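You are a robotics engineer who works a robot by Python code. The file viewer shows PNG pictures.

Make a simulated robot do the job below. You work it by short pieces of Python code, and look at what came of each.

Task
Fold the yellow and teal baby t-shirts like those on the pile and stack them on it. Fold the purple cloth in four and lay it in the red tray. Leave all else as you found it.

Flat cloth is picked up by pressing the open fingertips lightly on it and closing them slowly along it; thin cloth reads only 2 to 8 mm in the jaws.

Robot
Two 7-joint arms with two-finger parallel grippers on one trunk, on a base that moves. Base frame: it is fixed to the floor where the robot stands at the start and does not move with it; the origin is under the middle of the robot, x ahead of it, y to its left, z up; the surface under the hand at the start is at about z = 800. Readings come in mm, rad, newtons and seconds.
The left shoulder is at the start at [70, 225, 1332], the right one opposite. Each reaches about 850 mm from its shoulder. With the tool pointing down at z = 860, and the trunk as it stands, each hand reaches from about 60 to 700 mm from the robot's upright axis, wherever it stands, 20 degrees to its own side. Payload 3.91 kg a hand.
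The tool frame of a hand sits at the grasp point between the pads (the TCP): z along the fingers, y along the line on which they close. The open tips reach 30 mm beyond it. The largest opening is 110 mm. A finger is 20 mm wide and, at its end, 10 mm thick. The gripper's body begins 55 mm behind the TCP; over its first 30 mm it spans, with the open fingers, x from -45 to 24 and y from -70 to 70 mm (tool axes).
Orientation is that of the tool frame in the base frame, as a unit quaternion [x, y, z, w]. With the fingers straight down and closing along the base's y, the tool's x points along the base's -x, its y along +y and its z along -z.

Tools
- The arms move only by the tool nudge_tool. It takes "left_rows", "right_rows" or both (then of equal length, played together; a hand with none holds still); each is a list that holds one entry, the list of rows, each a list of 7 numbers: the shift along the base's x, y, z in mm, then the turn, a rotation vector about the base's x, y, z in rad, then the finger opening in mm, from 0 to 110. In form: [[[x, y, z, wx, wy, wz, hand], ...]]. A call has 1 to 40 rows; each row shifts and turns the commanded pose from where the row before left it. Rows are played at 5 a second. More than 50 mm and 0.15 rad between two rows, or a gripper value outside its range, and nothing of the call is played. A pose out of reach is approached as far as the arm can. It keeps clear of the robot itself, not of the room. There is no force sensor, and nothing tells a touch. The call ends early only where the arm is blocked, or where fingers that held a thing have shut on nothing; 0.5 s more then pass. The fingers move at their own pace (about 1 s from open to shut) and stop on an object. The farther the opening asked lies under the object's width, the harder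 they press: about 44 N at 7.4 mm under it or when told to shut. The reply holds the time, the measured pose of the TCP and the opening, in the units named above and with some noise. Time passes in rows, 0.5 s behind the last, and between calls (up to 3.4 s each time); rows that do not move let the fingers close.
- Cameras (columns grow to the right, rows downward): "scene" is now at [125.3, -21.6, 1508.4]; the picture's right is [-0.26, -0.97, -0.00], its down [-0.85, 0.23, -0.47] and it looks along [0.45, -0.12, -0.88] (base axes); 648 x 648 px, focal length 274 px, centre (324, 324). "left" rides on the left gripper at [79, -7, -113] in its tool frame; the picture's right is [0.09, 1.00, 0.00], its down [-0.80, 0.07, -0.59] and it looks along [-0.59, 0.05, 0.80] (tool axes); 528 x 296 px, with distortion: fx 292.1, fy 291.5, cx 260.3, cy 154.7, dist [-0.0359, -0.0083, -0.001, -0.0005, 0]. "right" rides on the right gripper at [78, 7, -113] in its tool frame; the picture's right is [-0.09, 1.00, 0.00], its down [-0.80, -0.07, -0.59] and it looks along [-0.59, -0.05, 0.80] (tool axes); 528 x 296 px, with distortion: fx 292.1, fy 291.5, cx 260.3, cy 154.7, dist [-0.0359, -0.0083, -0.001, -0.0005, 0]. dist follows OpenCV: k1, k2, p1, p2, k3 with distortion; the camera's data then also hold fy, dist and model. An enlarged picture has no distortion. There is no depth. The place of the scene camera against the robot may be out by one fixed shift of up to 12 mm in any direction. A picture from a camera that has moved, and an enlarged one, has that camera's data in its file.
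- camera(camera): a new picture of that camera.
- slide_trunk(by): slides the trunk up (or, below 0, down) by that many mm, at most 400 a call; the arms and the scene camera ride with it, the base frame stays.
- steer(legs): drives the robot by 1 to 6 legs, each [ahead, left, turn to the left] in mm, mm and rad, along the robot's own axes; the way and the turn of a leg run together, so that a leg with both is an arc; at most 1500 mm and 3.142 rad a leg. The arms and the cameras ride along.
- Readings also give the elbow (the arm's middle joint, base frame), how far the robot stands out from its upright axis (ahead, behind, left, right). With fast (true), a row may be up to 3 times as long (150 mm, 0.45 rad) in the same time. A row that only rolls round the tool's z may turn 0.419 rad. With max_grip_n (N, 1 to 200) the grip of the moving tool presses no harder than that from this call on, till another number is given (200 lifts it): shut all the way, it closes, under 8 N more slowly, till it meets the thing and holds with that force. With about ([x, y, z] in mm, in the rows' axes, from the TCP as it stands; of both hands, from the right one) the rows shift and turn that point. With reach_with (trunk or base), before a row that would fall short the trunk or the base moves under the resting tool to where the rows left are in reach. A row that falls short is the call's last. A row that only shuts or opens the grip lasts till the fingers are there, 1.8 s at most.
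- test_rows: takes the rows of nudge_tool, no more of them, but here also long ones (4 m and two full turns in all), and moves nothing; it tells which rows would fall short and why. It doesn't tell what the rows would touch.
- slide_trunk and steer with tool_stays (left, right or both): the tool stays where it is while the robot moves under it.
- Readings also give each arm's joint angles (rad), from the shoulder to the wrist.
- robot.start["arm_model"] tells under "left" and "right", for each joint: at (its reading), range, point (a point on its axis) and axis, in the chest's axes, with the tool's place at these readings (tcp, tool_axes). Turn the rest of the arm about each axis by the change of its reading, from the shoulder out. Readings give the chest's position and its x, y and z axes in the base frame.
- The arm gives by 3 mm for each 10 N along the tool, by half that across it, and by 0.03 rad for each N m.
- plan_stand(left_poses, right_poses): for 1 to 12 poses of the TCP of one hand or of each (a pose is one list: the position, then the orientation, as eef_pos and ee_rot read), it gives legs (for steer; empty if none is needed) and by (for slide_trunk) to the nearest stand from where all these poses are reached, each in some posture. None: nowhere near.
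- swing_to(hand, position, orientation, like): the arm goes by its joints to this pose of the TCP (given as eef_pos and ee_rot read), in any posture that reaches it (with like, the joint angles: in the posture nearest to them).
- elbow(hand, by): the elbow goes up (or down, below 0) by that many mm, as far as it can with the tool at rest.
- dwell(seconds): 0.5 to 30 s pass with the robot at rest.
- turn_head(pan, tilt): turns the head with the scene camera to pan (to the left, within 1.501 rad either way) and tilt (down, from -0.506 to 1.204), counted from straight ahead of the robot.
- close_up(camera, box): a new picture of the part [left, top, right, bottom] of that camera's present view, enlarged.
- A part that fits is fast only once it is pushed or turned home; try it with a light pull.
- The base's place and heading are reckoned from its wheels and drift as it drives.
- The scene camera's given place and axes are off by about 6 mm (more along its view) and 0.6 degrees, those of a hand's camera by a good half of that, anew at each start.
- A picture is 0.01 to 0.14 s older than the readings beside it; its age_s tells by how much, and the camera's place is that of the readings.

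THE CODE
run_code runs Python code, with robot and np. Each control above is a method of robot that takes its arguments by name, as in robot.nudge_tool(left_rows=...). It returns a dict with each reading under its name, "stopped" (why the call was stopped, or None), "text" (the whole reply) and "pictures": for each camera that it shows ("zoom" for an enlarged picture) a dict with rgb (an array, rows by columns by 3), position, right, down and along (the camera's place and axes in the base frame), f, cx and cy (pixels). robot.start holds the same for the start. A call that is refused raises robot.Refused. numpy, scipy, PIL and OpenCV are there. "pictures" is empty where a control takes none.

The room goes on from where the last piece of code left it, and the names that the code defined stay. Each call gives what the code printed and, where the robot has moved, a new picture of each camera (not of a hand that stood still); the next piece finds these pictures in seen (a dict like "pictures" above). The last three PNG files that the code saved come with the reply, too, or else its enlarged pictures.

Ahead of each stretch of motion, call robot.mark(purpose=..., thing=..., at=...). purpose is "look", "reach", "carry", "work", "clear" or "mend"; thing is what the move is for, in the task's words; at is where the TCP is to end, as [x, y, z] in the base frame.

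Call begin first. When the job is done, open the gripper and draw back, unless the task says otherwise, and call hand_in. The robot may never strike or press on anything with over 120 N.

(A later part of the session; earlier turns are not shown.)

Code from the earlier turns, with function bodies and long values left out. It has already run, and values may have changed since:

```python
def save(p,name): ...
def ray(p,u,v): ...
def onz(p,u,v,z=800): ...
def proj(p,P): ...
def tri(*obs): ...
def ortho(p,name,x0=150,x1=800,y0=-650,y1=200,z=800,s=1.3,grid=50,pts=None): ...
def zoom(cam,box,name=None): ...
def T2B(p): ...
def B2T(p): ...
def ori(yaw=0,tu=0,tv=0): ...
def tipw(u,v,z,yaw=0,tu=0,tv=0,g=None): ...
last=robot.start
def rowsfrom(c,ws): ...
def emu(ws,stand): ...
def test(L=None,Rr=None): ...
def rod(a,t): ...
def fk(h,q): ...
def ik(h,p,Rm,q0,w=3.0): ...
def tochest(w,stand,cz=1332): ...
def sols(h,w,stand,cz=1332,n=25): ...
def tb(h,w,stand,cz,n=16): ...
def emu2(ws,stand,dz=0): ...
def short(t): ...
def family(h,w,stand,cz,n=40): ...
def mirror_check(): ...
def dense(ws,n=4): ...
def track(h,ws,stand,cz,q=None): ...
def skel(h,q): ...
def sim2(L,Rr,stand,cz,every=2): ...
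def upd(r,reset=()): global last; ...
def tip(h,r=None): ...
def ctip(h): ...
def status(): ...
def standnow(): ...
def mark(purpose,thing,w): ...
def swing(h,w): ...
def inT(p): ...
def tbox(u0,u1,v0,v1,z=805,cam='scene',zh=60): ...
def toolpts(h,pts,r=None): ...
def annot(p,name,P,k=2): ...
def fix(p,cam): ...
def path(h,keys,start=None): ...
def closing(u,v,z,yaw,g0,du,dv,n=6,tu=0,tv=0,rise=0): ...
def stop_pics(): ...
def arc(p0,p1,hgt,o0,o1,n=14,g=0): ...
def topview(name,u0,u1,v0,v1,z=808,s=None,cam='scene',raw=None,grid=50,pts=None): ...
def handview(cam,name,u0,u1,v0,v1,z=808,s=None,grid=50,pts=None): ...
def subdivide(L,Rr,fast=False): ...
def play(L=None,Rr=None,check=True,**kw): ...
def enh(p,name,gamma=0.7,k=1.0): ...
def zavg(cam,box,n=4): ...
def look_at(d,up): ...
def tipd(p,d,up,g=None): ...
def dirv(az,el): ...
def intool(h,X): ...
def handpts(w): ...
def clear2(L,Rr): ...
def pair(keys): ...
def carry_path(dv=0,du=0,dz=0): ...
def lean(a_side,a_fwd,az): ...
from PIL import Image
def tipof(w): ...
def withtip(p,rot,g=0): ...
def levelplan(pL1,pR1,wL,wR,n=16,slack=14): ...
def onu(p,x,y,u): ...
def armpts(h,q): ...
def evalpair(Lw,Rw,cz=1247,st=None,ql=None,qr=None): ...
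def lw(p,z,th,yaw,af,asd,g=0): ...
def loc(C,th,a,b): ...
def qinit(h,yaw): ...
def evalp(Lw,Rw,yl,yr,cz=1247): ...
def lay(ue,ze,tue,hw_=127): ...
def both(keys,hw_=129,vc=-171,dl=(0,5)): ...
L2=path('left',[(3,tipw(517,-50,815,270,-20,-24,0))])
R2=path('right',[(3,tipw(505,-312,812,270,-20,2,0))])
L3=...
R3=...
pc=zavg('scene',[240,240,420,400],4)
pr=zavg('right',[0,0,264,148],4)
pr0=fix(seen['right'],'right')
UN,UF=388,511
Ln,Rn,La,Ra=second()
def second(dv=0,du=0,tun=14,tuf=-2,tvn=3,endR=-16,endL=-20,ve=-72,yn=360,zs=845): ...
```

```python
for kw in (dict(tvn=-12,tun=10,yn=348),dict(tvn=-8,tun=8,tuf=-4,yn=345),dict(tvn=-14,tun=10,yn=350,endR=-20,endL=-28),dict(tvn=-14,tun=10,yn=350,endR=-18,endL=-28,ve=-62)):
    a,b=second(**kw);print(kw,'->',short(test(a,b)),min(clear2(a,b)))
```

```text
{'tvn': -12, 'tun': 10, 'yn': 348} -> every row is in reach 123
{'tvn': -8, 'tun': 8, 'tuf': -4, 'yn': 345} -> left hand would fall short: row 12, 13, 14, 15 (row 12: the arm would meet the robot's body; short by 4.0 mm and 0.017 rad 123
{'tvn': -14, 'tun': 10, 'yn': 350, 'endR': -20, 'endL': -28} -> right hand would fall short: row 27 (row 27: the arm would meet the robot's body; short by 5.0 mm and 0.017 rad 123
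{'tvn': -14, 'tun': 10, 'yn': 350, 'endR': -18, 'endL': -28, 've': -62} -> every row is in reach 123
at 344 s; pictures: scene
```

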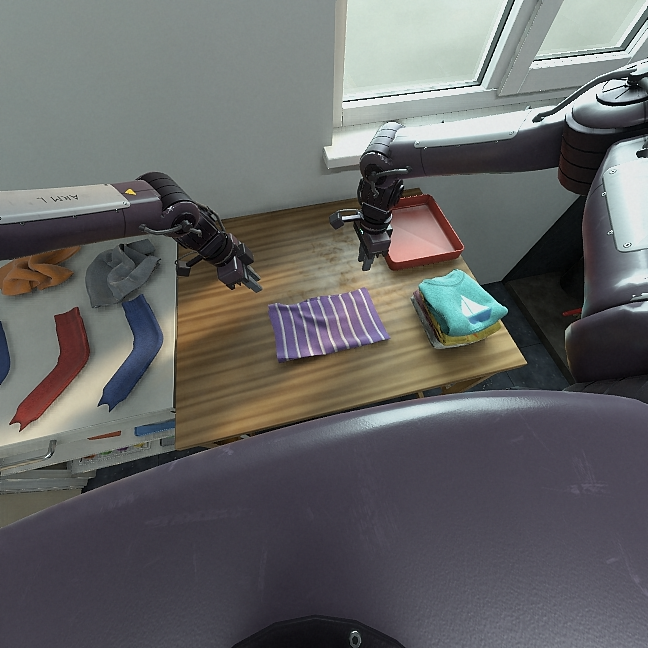

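```python
def shiftz(ws,dz): return [(w[0]+np.array([0,0,dz])*min(1,(i+1)/5),w[1],w[2]) for i,w in enumerate(ws)]
for dz in (-70,-35,40,80):
  for kw in (dict(tvn=0,tun=8,tuf=-4,yn=340,endR=-14,endL=-25),dict(tvn=0,tun=8,tuf=-4,yn=340,endR=-10,endL=-25,dv=30)):
    a,b=second(**kw);print('trunk',-dz,kw.get('dv',0),'->',short(test(shiftz(a,dz),shiftz(b,dz))))
for kw in (dict(tvn=0,tun=8,tuf=-4,yn=340,endR=-10,endL=-25,dv=40),dict(tvn=-3,tun=8,tuf=-4,yn=335,endR=-10,endL=-25,dv=25),dict(tvn=0,tun=2,tuf=-8,yn=340,endR=-10,endL=-25,dv=25)):
    a,b=second(**kw);print(kw,'->',short(test(a,b)))
```

```text
trunk 70 0 -> left hand would fall short: row 11, 12, 13, 14, 15, 16, 17 (row 11: the arm would meet the robot's body; short by 14.0 mm and 0.035 rad | right hand would fall short: row 27 (row 27: the arm would meet the robot's body; short by 5.0 mm and 0.017 rad
trunk 70 30 -> left hand would fall short: row 12, 13, 14, 15, 16 (row 12: the arm would meet the robot's body; short by 14.0 mm and 0.052 rad | right hand would fall short: row 27 (row 27: the arm would meet the robot's body; short by 12.0 mm and 0.017 rad; the last pose is in reach with the trunk moved by -500.0 mm
trunk 35 0 -> left hand would fall short: row 11, 12, 13, 14, 15, 16, 17 (row 11: the arm would meet the robot's body; short by 10.0 mm and 0.017 rad
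trunk 35 30 -> left hand would fall short: row 12, 13, 14, 15, 16 (row 12: the arm would meet the robot's body; short by 11.0 mm and 0.035 rad
trunk -40 0 -> left hand would fall short: row 11, 12, 13, 14, 15, 16, 17 (row 11: the arm would meet the robot's body; short by 10.0 mm and 0.017 rad
trunk -40 30 -> left hand would fall short: row 12, 13, 14, 15, 16 (row 12: the arm would meet the robot's body; short by 10.0 mm and 0.035 rad
trunk -80 0 -> left hand would fall short: row 11, 12, 13, 14, 15, 16, 17 (row 11: the arm would meet the robot's body; short by 8.0 mm and 0.017 rad
trunk -80 30 -> left hand would fall short: row 12, 13, 14, 15 (row 12: the arm would meet the robot's body; short by 10.0 mm and 0.035 rad
{'tvn': 0, 'tun': 8, 'tuf': -4, 'yn': 340, 'endR': -10, 'endL': -25, 'dv': 40} -> left hand would fall short: row 12, 13, 14, 15 (row 12: the arm would meet the robot's body; short by 4.0 mm and 0.017 rad
{'tvn': -3, 'tun': 8, 'tuf': -4, 'yn': 335, 'endR': -10, 'endL': -25, 'dv': 25} -> left hand would fall short: row 12, 13, 14, 15 (row 12: the arm would meet the robot's body; short by 4.0 mm and 0.017 rad
{'tvn': 0, 'tun': 2, 'tuf': -8, 'yn': 340, 'endR': -10, 'endL': -25, 'dv': 25} -> left hand would fall short: row 12, 13, 14, 15, 16 (row 12: the arm would meet the robot's body; short by 14.0 mm and 0.052 rad
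at 344 s; pictures: scene
```

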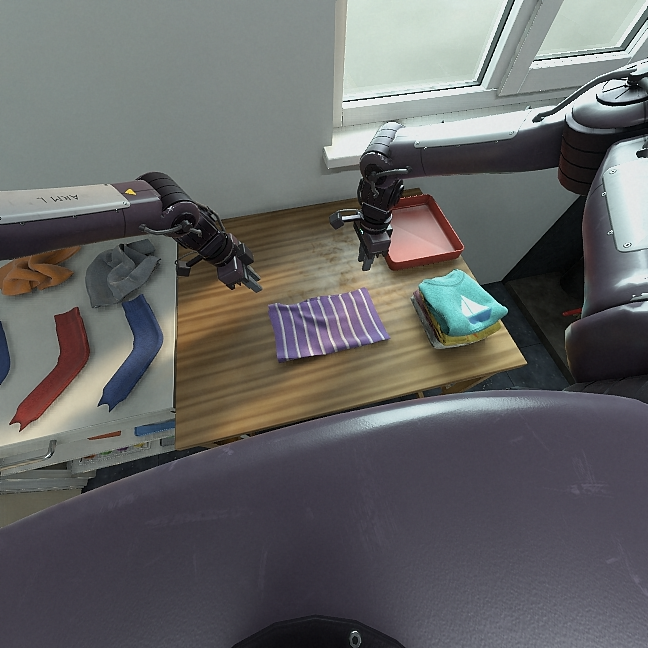

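```python
oL0=(335,14,-10);oL1=(356,12,-26);oR0=(180,-2,5);oR1=(180,-2,-16)
pL=np.array([386.5,-315.5]);pR=np.array([513,-310.]);aL=np.array([np.cos(np.radians(65)),np.sin(np.radians(65))])
def sec2(zs=838):
    Ln=path('left',[(6,tipw(450,-160,895,305,10,-18,30)),(7,tipw(*pL,zs,*oL0,30))])
    Rn=path('right',[(9,tipw(526,-314,860,195,-2,4,30)),(4,tipw(*pR,zs,*oR0,30))])
    Ld=path('left',[(3,tipw(*pL,804.5,*oL0,30))],start=Ln[-1]);Rd=path('right',[(3,tipw(*pR,801.3,*oR0,30))],start=Rn[-1])
    La=arc((*(pL+12*aL),804.5),(393,-68,820),100,oL0,oL1,12);Ra=arc((pR[0],pR[1]+12,801),(pR[0],-70,816),100,oR0,oR1,12)
    return Ln,Rn,Ld,Rd,La,Ra
Ln,Rn,Ld,Rd,La,Ra=sec2()
print(clear2(Ln+Ld+La,Rn+Rd+Ra));print(short(test(Ln+Ld+La,Rn+Rd+Ra)))
```

```text
[236, 224, 214, 199, 173, 154, 140, 130, 131, 123, 123, 126, 127, 127, 127, 127, 122, 122, 121, 121, 121, 121, 121, 120, 120, 120, 120, 120]
left hand would fall short: row 12, 13 (row 12: the arm would meet the robot's body; short by 4.0 mm and 0.017 rad
at 344 s; pictures: scene
```

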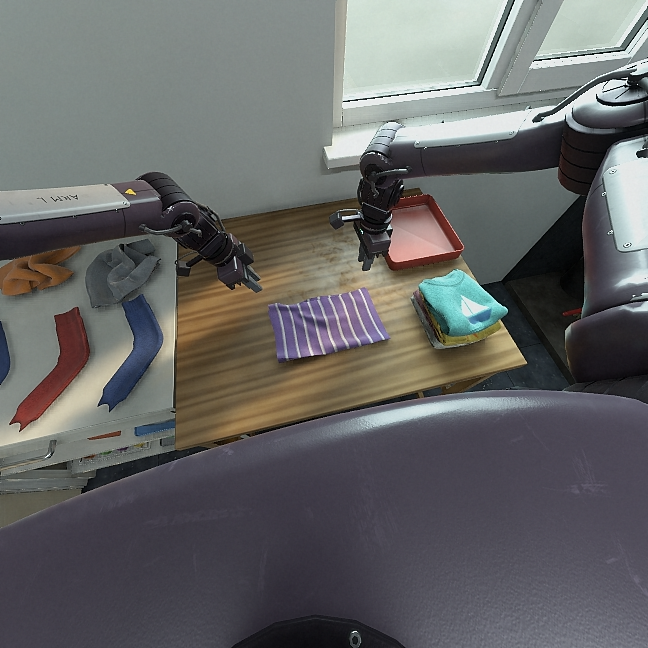

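```python
for o in ((335,14,-12),(335,16,-12),(332,15,-13),(340,14,-12)):
    oL0=o;Ln,Rn,Ld,Rd,La,Ra=sec2(835)
    zax=ori(*o).apply([0,1,0]);print(o,'closing axis slope deg',np.degrees(np.arcsin(zax[2])).round(1),short(test(Ln+Ld+La,Rn+Rd+Ra)))
```

```text
(335, 14, -12) closing axis slope deg -4.9 left hand would fall short: row 13 (row 13: the arm would meet the robot's body; short by 4.0 mm and 0.035 rad
(335, 16, -12) closing axis slope deg -4.0 left hand would fall short: row 13 (row 13: the arm would meet the robot's body; short by 5.0 mm and 0.052 rad
(332, 15, -13) closing axis slope deg -4.4 every row is in reach
(340, 14, -12) closing axis slope deg -6.4 left hand would fall short: row 16 (row 16: the arm would meet the robot's body; short by 8.0 mm and 0.0 rad
at 344 s; pictures: scene
```

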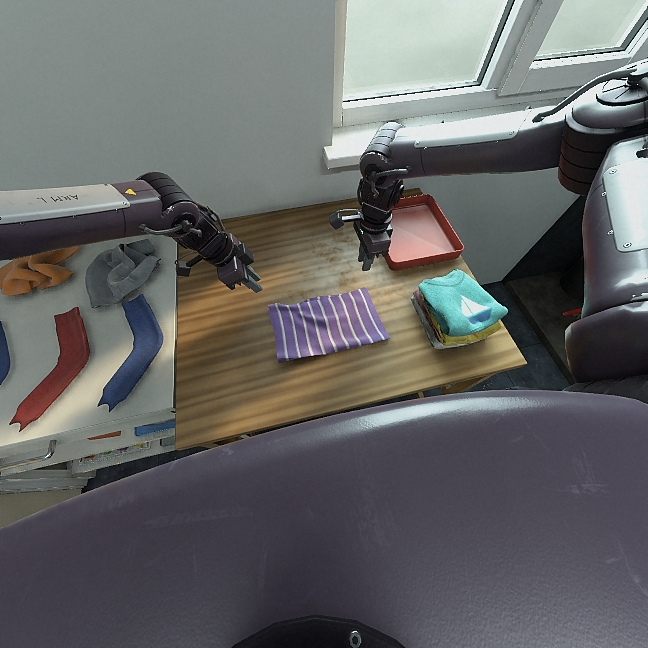

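```python
oL0=(330,15,-15);aL=np.array([np.cos(np.radians(60)),np.sin(np.radians(60))]);pL=np.array([385.5,-315.5])
Ln,Rn,Ld,Rd,La,Ra=sec2(835)
t=test(Ln+Ld+La,Rn+Rd+Ra);print(short(t),np.degrees(np.arcsin(ori(*oL0).apply([0,1,0])[2])).round(1))
assert 'every row' in t
mark('reach','purple cloth',Rn[-1])
play(Ln,Rn);status()
def pads(o,p,z,g):
    oo=ori(*o);return [np.r_[p,z]+oo.apply([x,y,0]) for y in (-g/2,g/2) for x in (-10,10)]
PL=pads(oL0,pL,805.5,30);PR=pads(oR0,pR,801.3,30);print(np.round(PL,1),np.round(PR,1))
pl=handview('left','a.png',340,460,-370,-250,z=805,grid=10)
pr=handview('right','b.png',440,560,-370,-250,z=804,grid=10)
```

```text
every row is in reach -5.4
left tip [ 384.7 -315.   836.2] cmd [ 385.5 -315.5  835. ] gap 28.9 q [1.33, -0.32, -1.8, 1.28, -1.09, -0.44, 2.58] rot err 0.007
right tip [ 512.8 -310.   835.7] cmd [ 513. -310.  835.] gap 31.1 q [1.54, 0.76, -1.91, 1.48, -1.18, 0.1, -0.85] rot err 0.003
base [-12.6, -64.2, -0.15] chest [-3.5, -71.7, 1246.1] t 347.2
[[ 386.  -332.8  810.4]
 [ 369.6 -323.8  803.4]
 [ 401.4 -307.2  807.6]
 [ 385.  -298.2  800.6]] [[ 503.  -295.1  803. ]
 [ 523.  -295.   802.3]
 [ 503.  -325.   800.3]
 [ 523.  -324.9  799.6]]
at 347 s; pictures: scene, right, left, a.png, b.png
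```

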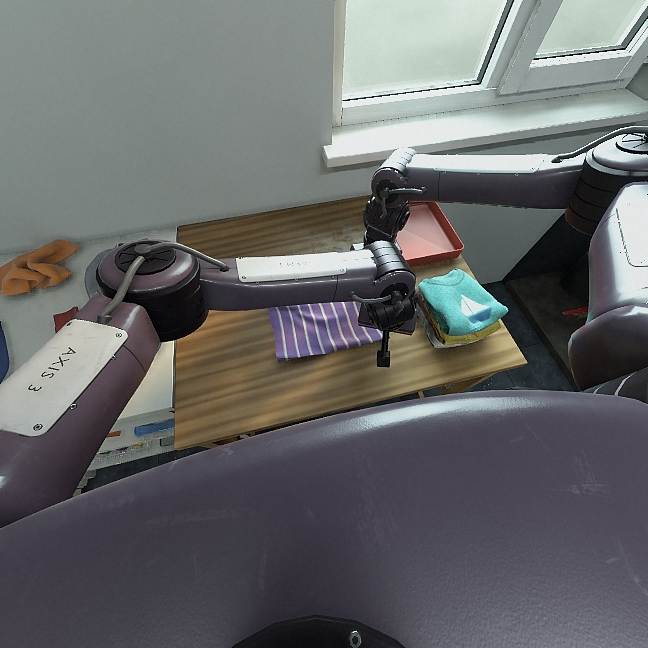

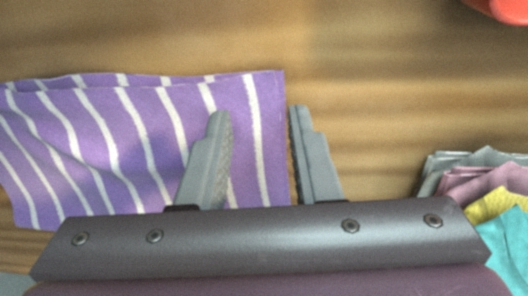

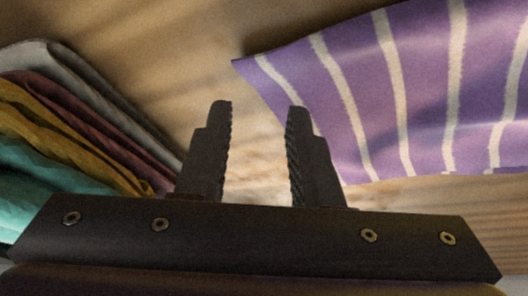

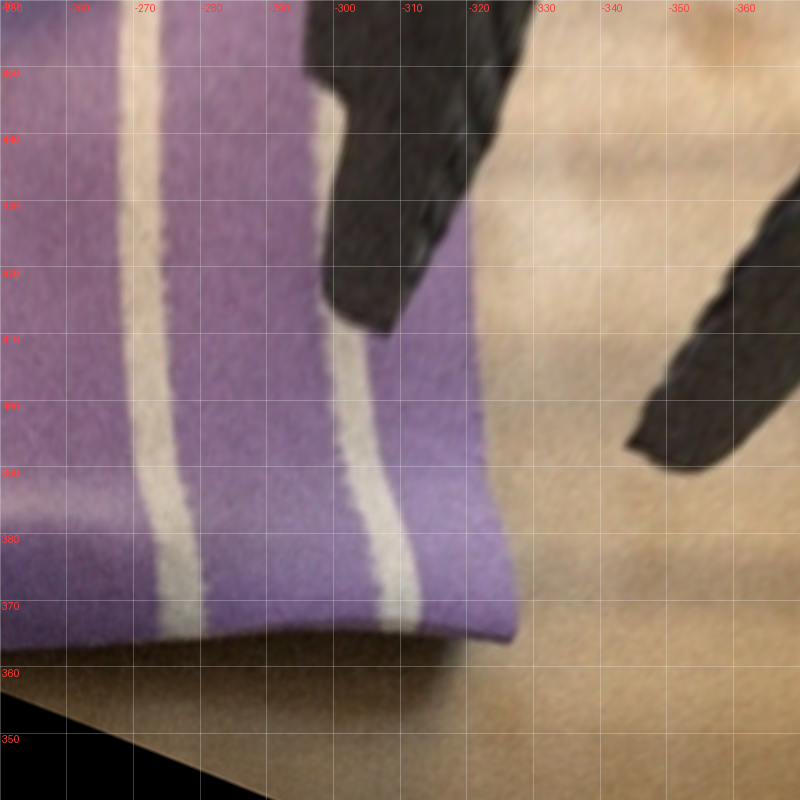

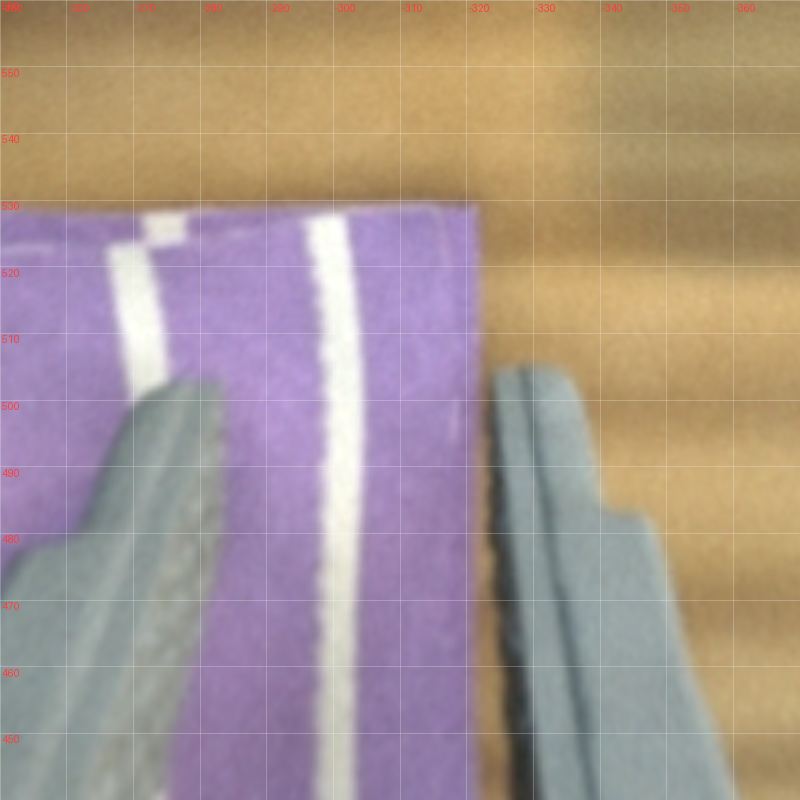

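```python
pL=np.array([383.5,-315.0]);pR=np.array([513,-309.5])
Ld=path('left',[(3,tipw(*pL,805.5,*oL0,30))]);Rd=path('right',[(3,tipw(*pR,800.7,*oR0,30))])
n=7;gs=np.linspace(30,0,n+1)[1:]
Lc=[tipw(*(pL+12*aL*(i+1)/n),805.5-1.0*(i+1)/n,*oL0,float(g)) for i,g in enumerate(gs)];Lc+=[Lc[-1]]*2
Rc=[tipw(pR[0],pR[1]+12*(i+1)/n,800.7-0.3*(i+1)/n,*oR0,float(g)) for i,g in enumerate(gs)];Rc+=[Rc[-1]]*2
eL=pL+12*aL;eR=pR+[0,12]
Lu=path('left',[(3,tipw(eL[0]+1,eL[1]+12,842,333,14,-16,0))],start=Lc[-1]);Ru=path('right',[(3,tipw(eR[0],eR[1]+12,838,180,-2,3,0))],start=Rc[-1])
mark('reach','purple cloth',Rc[-1]);play(Ld+[Ld[-1]]+Lc,Rd+[Rd[-1]]+Rc);status()
if last['left_finger_gap']>1.2 and last['right_finger_gap']>1.2:
    mark('work','purple cloth',Ru[-1]);play(Lu,Ru);status()
pr=zavg('right',[170,30,350,170],4);enh(pr,'b.png',0.8,1.6)
pl=zavg('left',[170,30,350,170],4);enh(pl,'a.png',0.7,1.6)
```

```text
left tip [ 388.4 -305.1  806. ] cmd [ 389.5 -304.6  804.5] gap 0.0 q [1.2, -0.26, -1.76, 1.26, -1.05, -0.56, 2.44] rot err 0.004
right tip [ 513.1 -298.   802.6] cmd [ 513.  -297.5  800.4] gap 8.9 q [1.47, 0.7, -1.92, 1.42, -1.11, 0.07, -0.84] rot err 0.005
base [-12.6, -64.2, -0.15] chest [-4.3, -71.5, 1247.1] t 349.8
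at 350 s; pictures: scene, right, left, b.png, a.png
```

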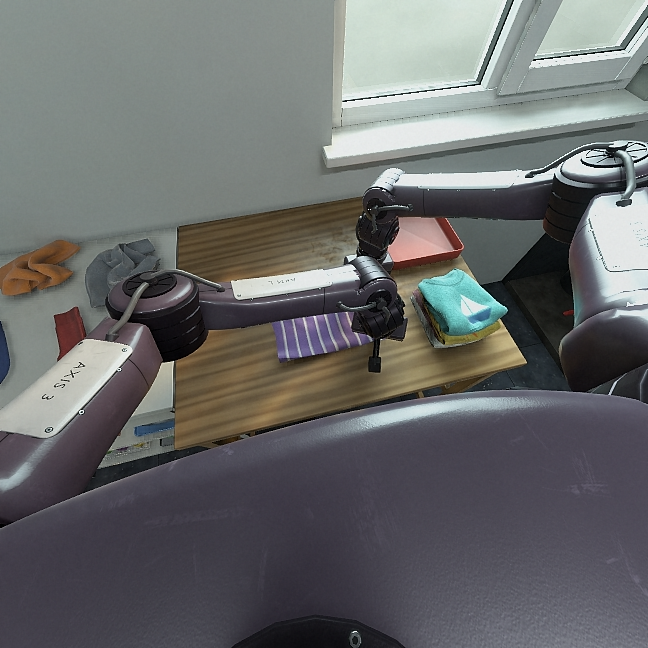

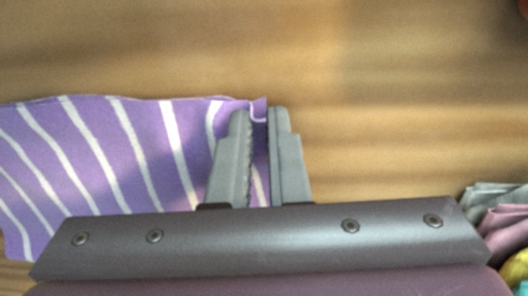

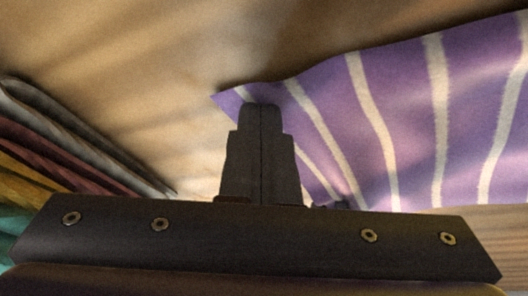

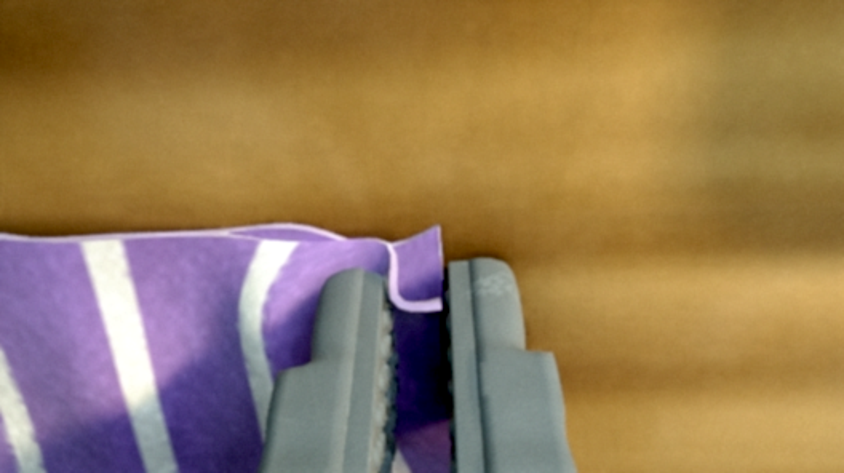

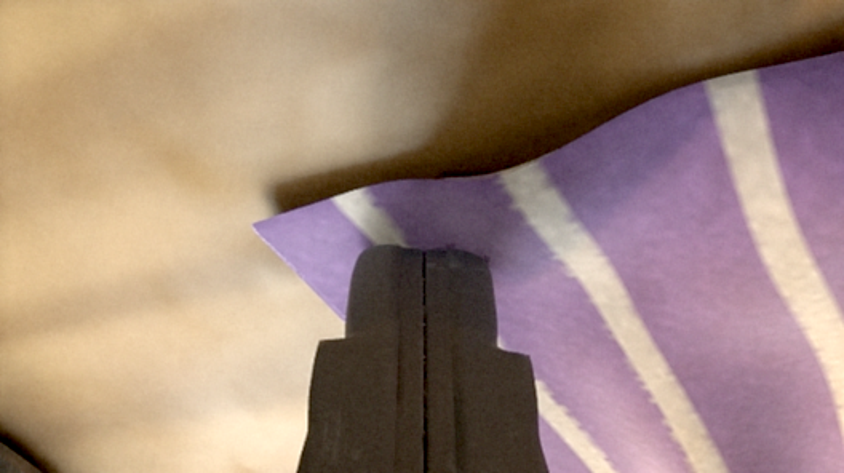

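```python
pr=zavg('right',[0,60,300,270],4);enh(pr,'b.png',0.8,2)
pl=zavg('left',[200,0,528,230],4);enh(pl,'a.png',0.7,2)
pc=zavg('scene',[260,280,400,380],4);enh(pc,'c.png',0.8,1.3)
pr0=fix(robot.camera(camera='right')['pictures']['right'],'right')
print(onz(pr0,266,97,802).round(1))
```

```text
[ 527.8 -301.3  802. ]
at 350 s; pictures: b.png, a.png, c.png
```

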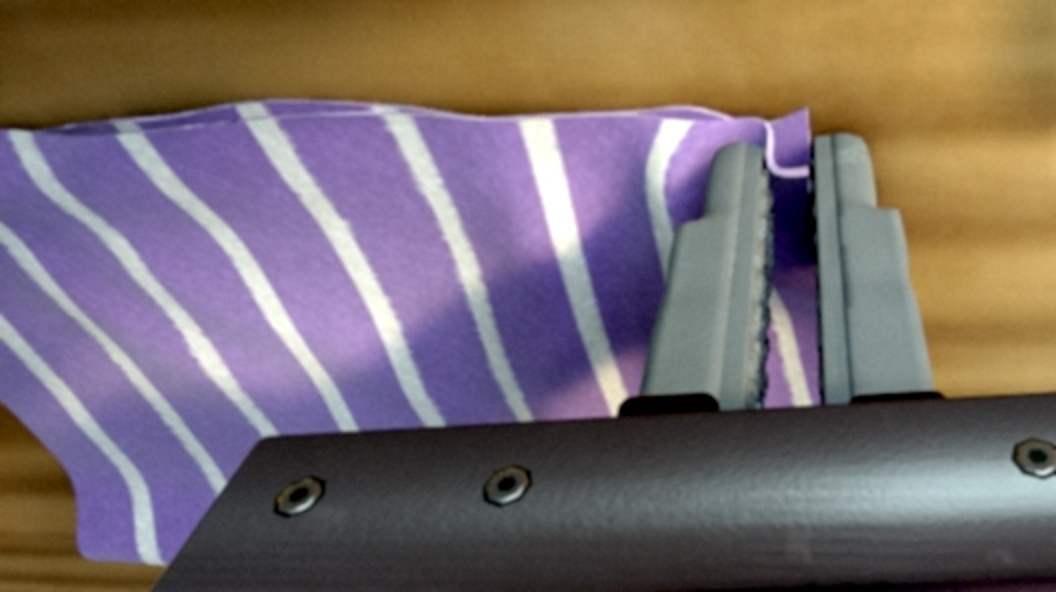

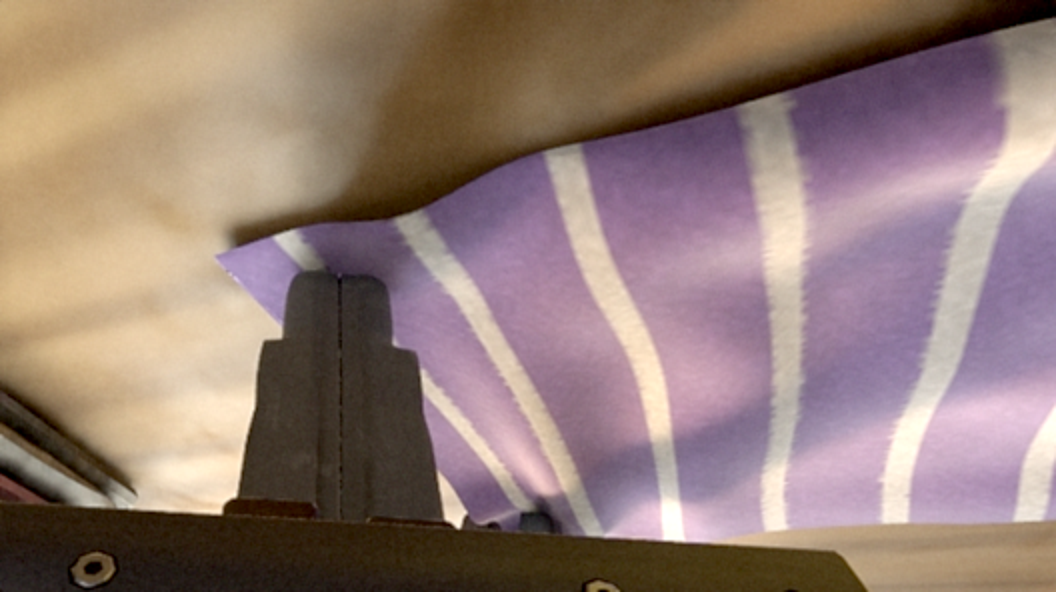

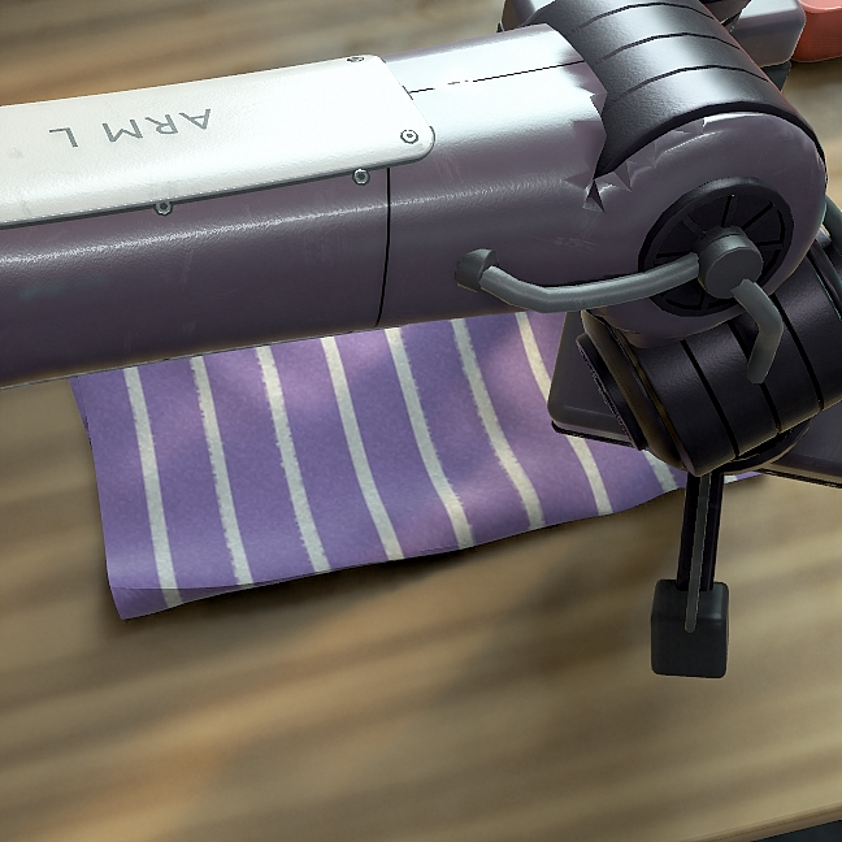

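```python
from scipy.optimize import brentq
def slope(o):  # deg by which the +v finger stands higher than the -v finger
    y=ori(*o).apply([0,1,0]);return np.degrees(np.arcsin(y[2]*np.sign(y[1])))
def tvfor(yaw,tu,s): return brentq(lambda tv:slope((yaw,tu,tv))-s,-30,30)
oL0=(352,10,tvfor(352,10,-2.0));oR0=(180,-2,tvfor(180,-2,-1.5));print(oL0,oR0)
oL1=(345,12,-14);oR1=(180,-5,24)
pL=np.array([397,-57.5]);pR=np.array([511,-60.5]);gL,gR=38,44
Lo=path('left',[(3,tipw(389,-303,845,331,15,-16,14)),(3,tipw(389,-300,862,335,14,-16,30))])
Ro=path('right',[(2,tipw(513,-304,806,180,-2,4,22)),(3,tipw(513,-336,808,180,-3,0,22)),(1,tipw(513,-336,830,180,-3,0,24))])
Lt=path('left',[(4,tipw(393,-200,875,342,12,-10,gL)),(6,tipw(*pL,845,*oL0,gL))],start=Lo[-1])
Rt=path('right',[(4,tipw(512,-230,872,180,-2,0,gR)),(6,tipw(*pR,838,*oR0,gR))],start=Ro[-1])
print(clear2(Lo+Lt,Ro+Rt))
La=[tipw(*pL,803,*oL0,0)]+arc((397,-75,803),(388,-283,822),95,oL0,oL1,12);Ra=[tipw(*pR,801,*oR0,0)]+arc((511,-82,801),(511,-277,818),90,oR0,oR1,12)
La+=[tipw(386,-310,820,340,12,-20,20),tipw(386,-332,820,335,12,-25,20)];Ra+=[tipw(511,-310,815,180,-5,14,20),tipw(511,-335,815,180,-5,6,20)]
print(clear2(La,Ra));print(short(test(Lo+Lt+La,Ro+Rt+Ra)))
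pr=fix(robot.camera(camera='right')['pictures']['right'],'right')
print('pile corner',[onz(pr,*q).round() for q in ((466,186,805),(480,212,830),(490,237,850))])
```

```text
(352, 10, -3.4361611271131727) (180, -2, -1.5003047443051716)
[124, 126, 127, 130, 131, 133, 132, 128, 125, 123, 121, 118, 116, 115, 114, 114]
[114, 114, 115, 115, 116, 117, 119, 120, 121, 122, 123, 123, 123, 125, 125]
every row is in reach
pile corner [array([ 463., -421.,  805.]), array([ 468., -416.,  830.]), array([ 473., -410.,  850.])]
at 350 s; pictures: scene
```

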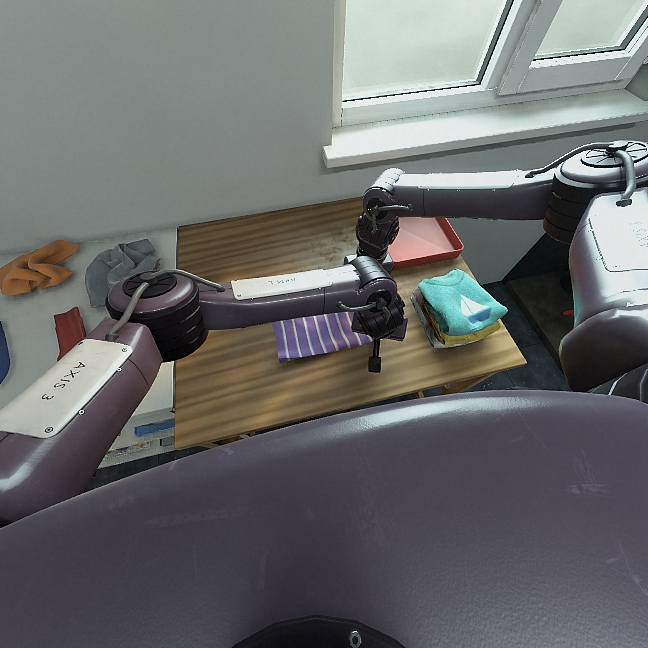

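```python
mark('mend','purple cloth',Ro[-1]);play(Lo,Ro);status()
pr=zavg('right',[0,20,330,205],4);enh(pr,'b.png',0.8,2)
pr=handview('right','a.png',420,560,-360,-220,z=804,grid=10)
```

```text
left tip [ 388.6 -300.3  863.4] cmd [ 389. -300.  862.] gap 30.3 q [1.24, -0.22, -1.61, 1.37, -1.22, -0.56, 2.6] rot err 0.008
right tip [ 513.6 -335.   830.7] cmd [ 513. -336.  830.] gap 24.8 q [1.54, 0.74, -1.93, 1.44, -1.23, 0.05, -0.86] rot err 0.007
base [-12.6, -64.2, -0.15] chest [-3.4, -71.8, 1247.1] t 352.5
at 353 s; pictures: scene, right, left, b.png, a.png
```

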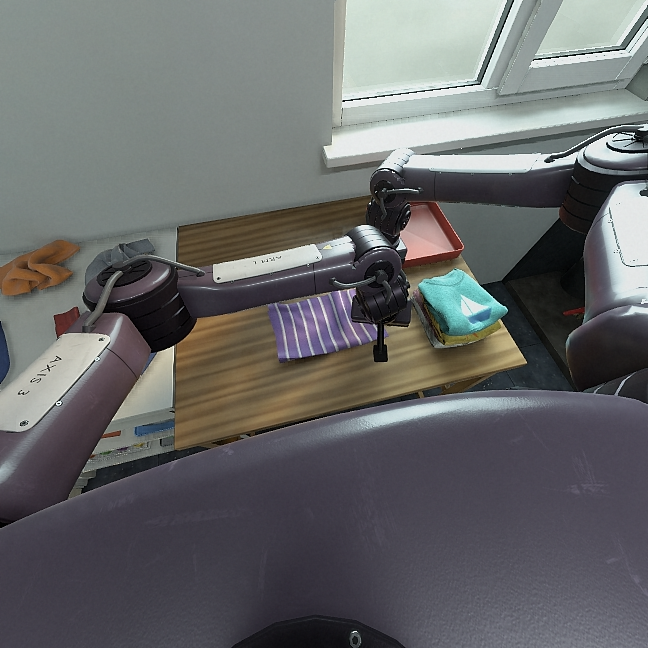

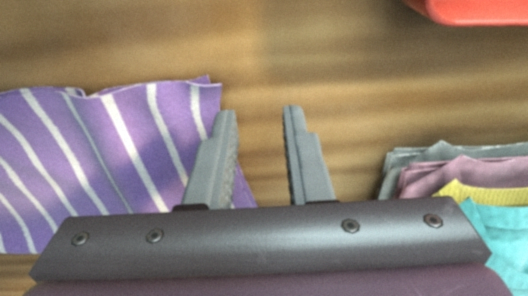

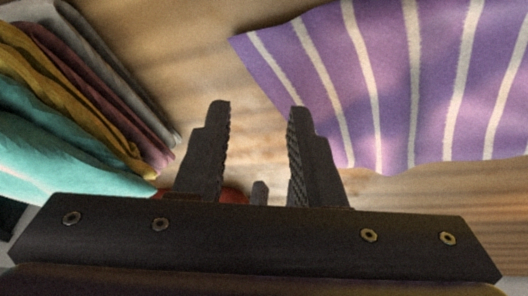

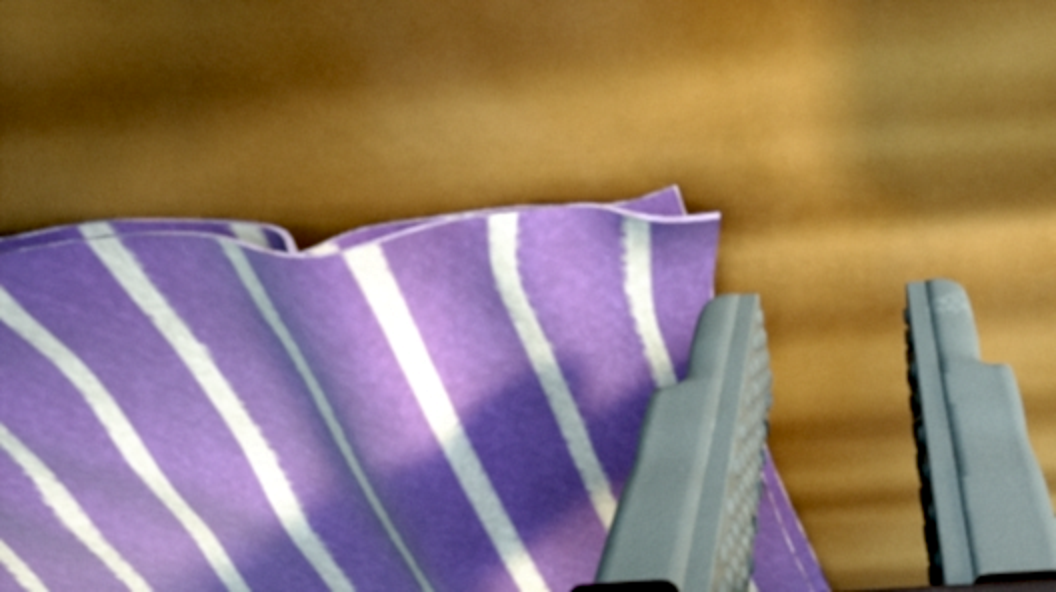

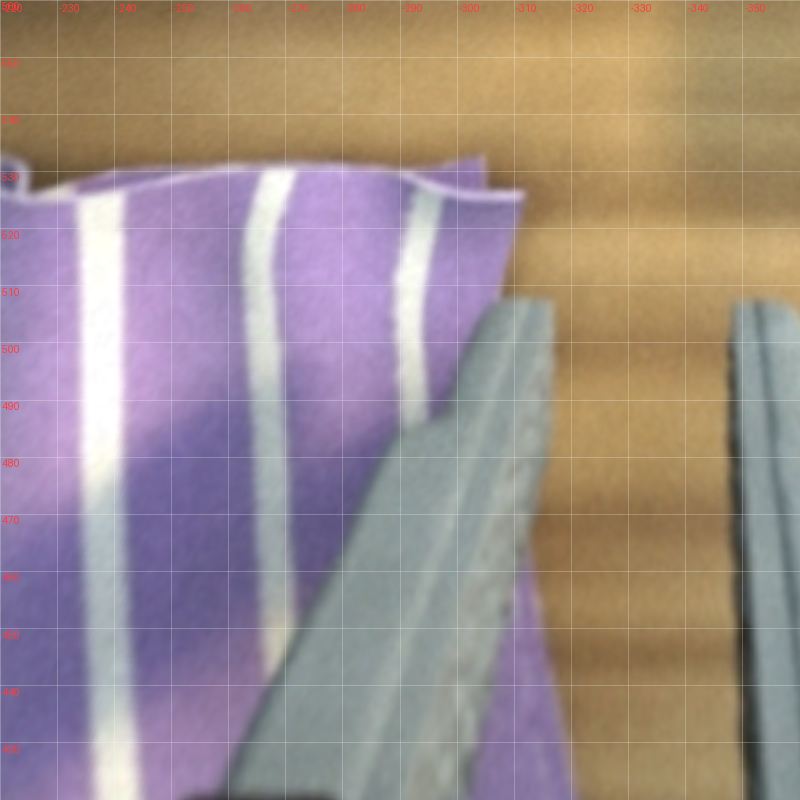

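```python
mark('reach','purple cloth',Rt[-1]);play(Lt,Rt);status()
pl=handview('left','a.png',340,470,-130,0,z=805,grid=10)
pr=handview('right','b.png',440,570,-130,0,z=804,grid=10)
print(np.round(pads(oL0,pL,803,gL),1),np.round(pads(oR0,pR,801,gR),1))
```

```text
left tip [397.  -57.6 846.9] cmd [397.  -57.5 845. ] gap 36.3 q [1.4, 0.35, -1.77, 1.9, -1.31, -0.4, 2.96] rot err 0.006
right tip [511.3 -60.3 838. ] cmd [511.  -60.5 838. ] gap 43.7 q [1.54, 0.01, -1.95, 1.16, -1.24, 0.14, -0.41] rot err 0.004
base [-12.6, -64.2, -0.15] chest [-2.7, -69.0, 1247.2] t 355.7
[[404.  -77.6 805.5]
 [384.6 -75.  801.9]
 [409.4 -40.  804.1]
 [390.  -37.4 800.5]] [[501.  -38.5 800.8]
 [521.  -38.5 800.1]
 [501.  -82.5 801.9]
 [521.  -82.5 801.2]]
at 356 s; pictures: scene, right, left, a.png, b.png
```

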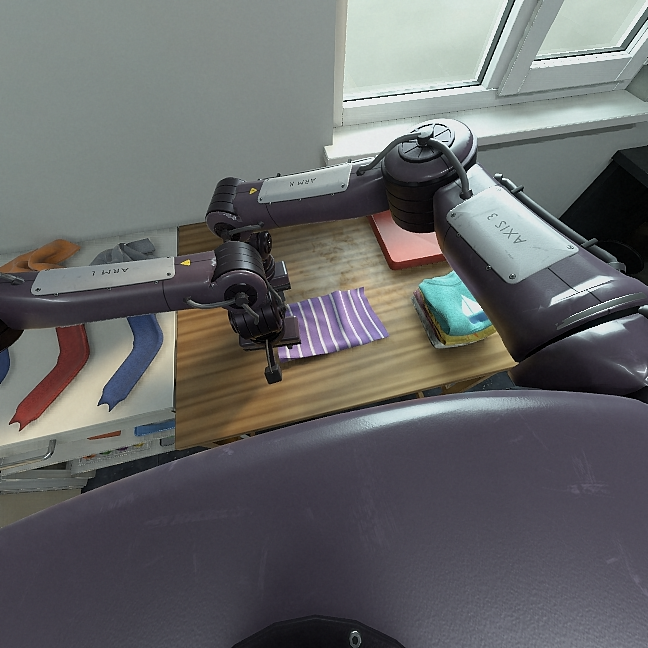

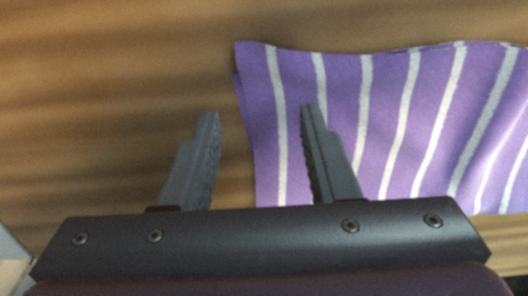

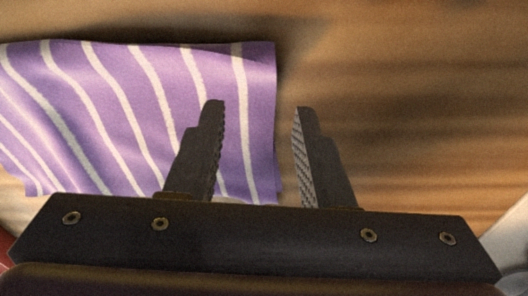

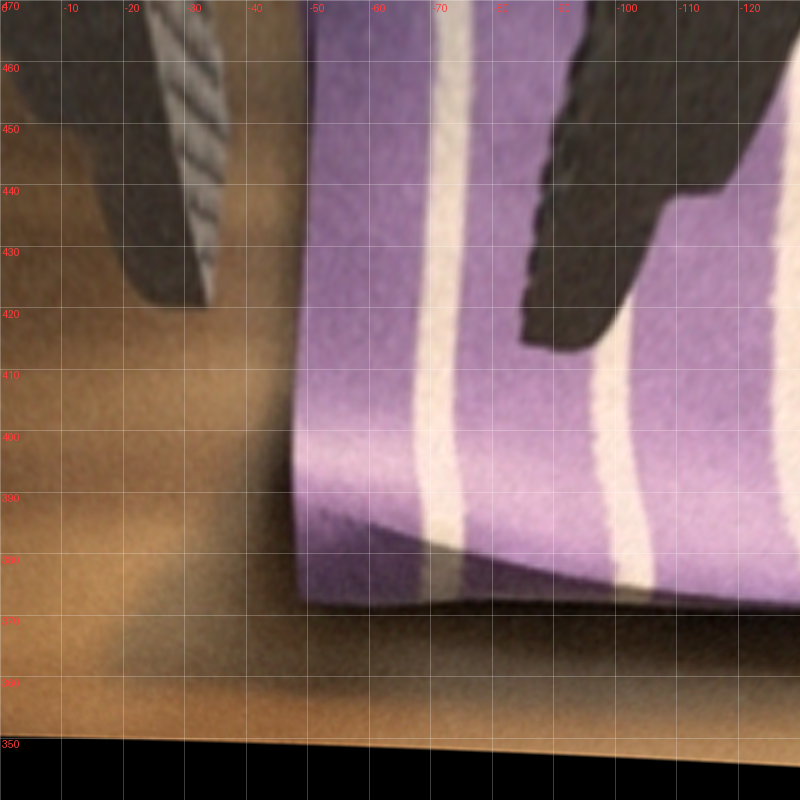

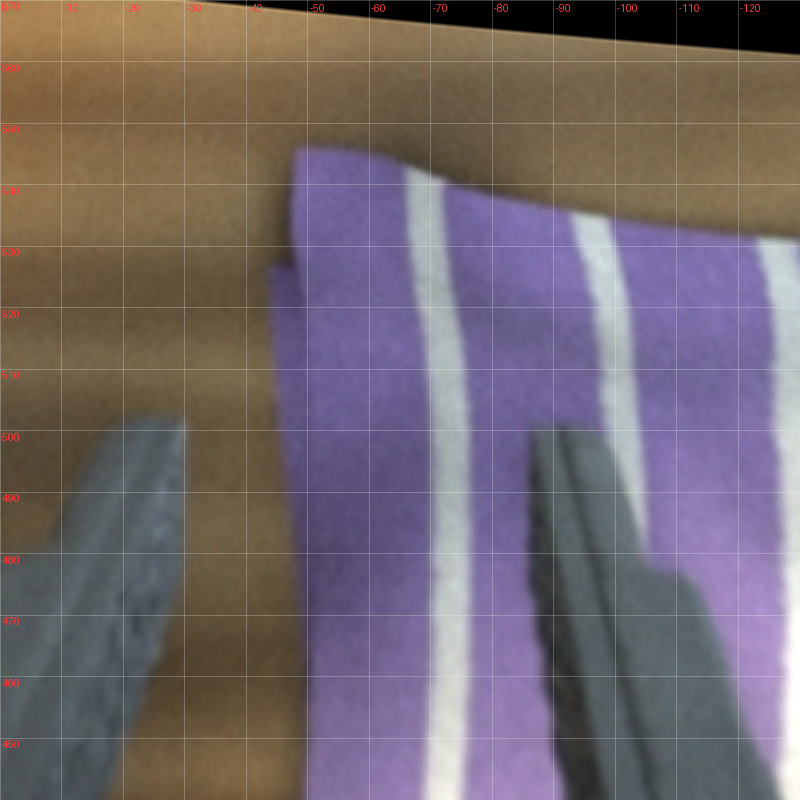

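```python
oL0=(349,10,tvfor(349,10,-1.8));oR0=(180,-2,tvfor(180,-2,-1.8))
pL=np.array([392,-63.]);pR=np.array([514,-64.]);zL,zR=800.3,799.6
aL=-np.array([np.cos(np.radians(79)),np.sin(np.radians(79))]);aR=np.array([0,-1.])
Ld=path('left',[(4,tipw(*pL,zL,*oL0,gL))]);Rd=path('right',[(4,tipw(*pR,zR,*oR0,gR))])
n=10
def cl(p,a,z,o,g0):
    out=[]
    for i in range(1,n+3):
        g=max(0,g0*(1-i/n));s=min(1,max(0,(i-1)/n))*(g0/2-2)
        out.append(tipw(*(p+a*s),z+0.8*min(1,i/n),*o,float(g)))
    return out
Lc=cl(pL,aL,zL,oL0,gL);Rc=cl(pR,aR,zR,oR0,gR)
mark('reach','purple cloth',Rc[-1]);play(Ld+[Ld[-1]]+Lc,Rd+[Rd[-1]]+Rc);status()
pr=zavg('right',[170,30,350,170],4);enh(pr,'b.png',0.8,1.6)
pl=zavg('left',[170,30,350,170],4);enh(pl,'a.png',0.7,1.6)
```

```text
left tip [388.7 -79.3 804.6] cmd [388.8 -79.7 801.1] gap 3.7 q [1.33, 0.27, -1.83, 1.8, -1.22, -0.48, 2.87] rot err 0.006
right tip [514.8 -82.6 802.8] cmd [514.  -84.  800.4] gap 7.0 q [1.48, 0.04, -1.99, 1.12, -1.19, 0.12, -0.46] rot err 0.004
base [-12.6, -64.2, -0.15] chest [-3.7, -68.6, 1247.4] t 359.9
at 360 s; pictures: scene, right, left, b.png, a.png
```

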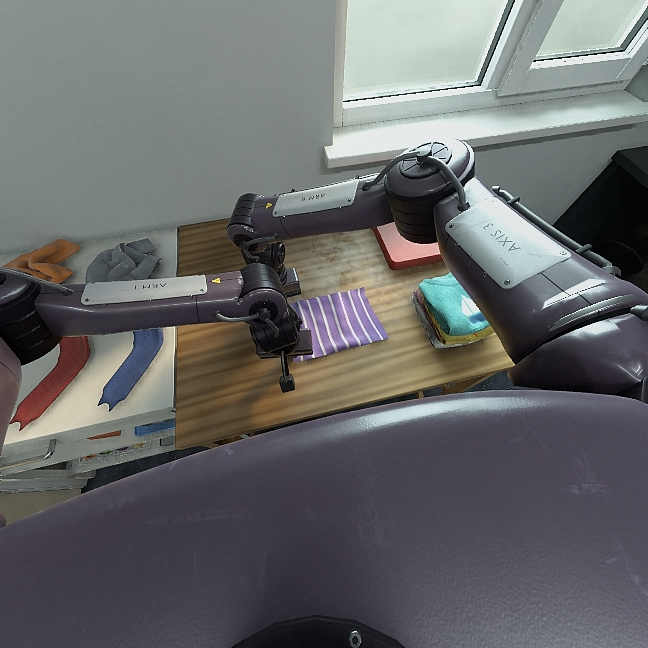

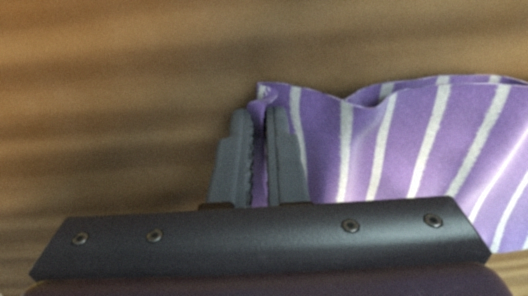

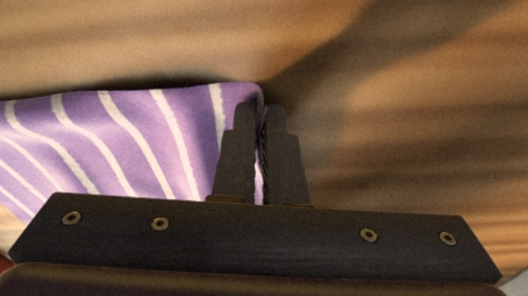

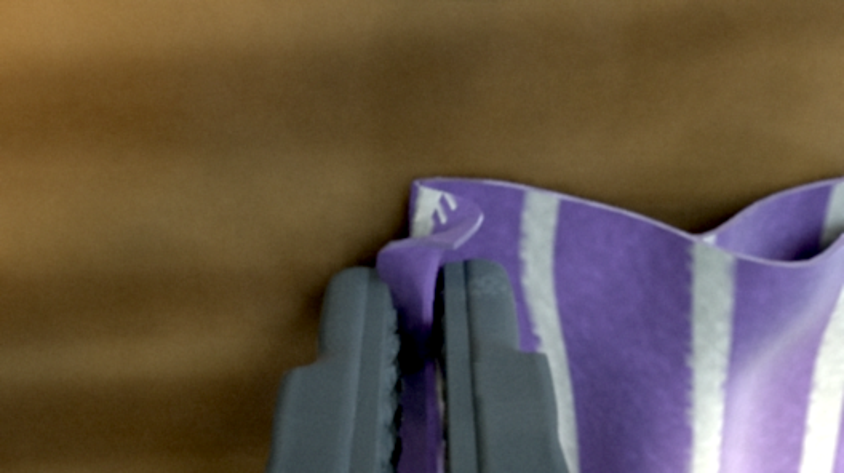

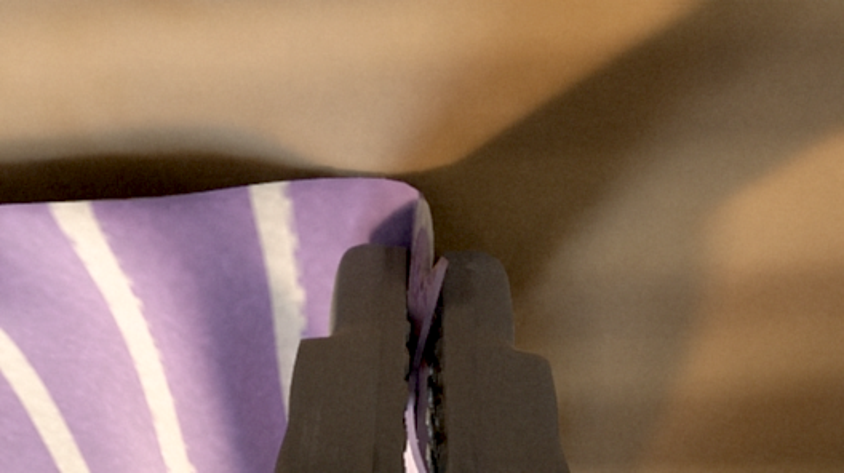

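```python
Lu=path('left',[(4,tipw(389,-92,845,348,10,-5,0))]);Ru=path('right',[(4,tipw(513,-96,843,180,-2,1,0))])
mark('work','purple cloth',Ru[-1]);play(Lu,Ru);status()
pr=zavg('right',[150,10,420,200],4);enh(pr,'b.png',0.8,2)
pl=zavg('left',[120,10,390,200],4);enh(pl,'a.png',0.7,2)
```

```text
left tip [388.1 -92.2 846.8] cmd [389. -92. 845.] gap 3.7 q [1.38, 0.26, -1.75, 1.85, -1.32, -0.42, 2.94] rot err 0.009
right tip [513.6 -96.3 844.1] cmd [513. -96. 843.] gap 7.0 q [1.56, 0.17, -1.93, 1.29, -1.22, 0.12, -0.44] rot err 0.007
base [-12.6, -64.2, -0.15] chest [-2.7, -69.2, 1247.3] t 361.3
at 361 s; pictures: scene, right, left, b.png, a.png
```

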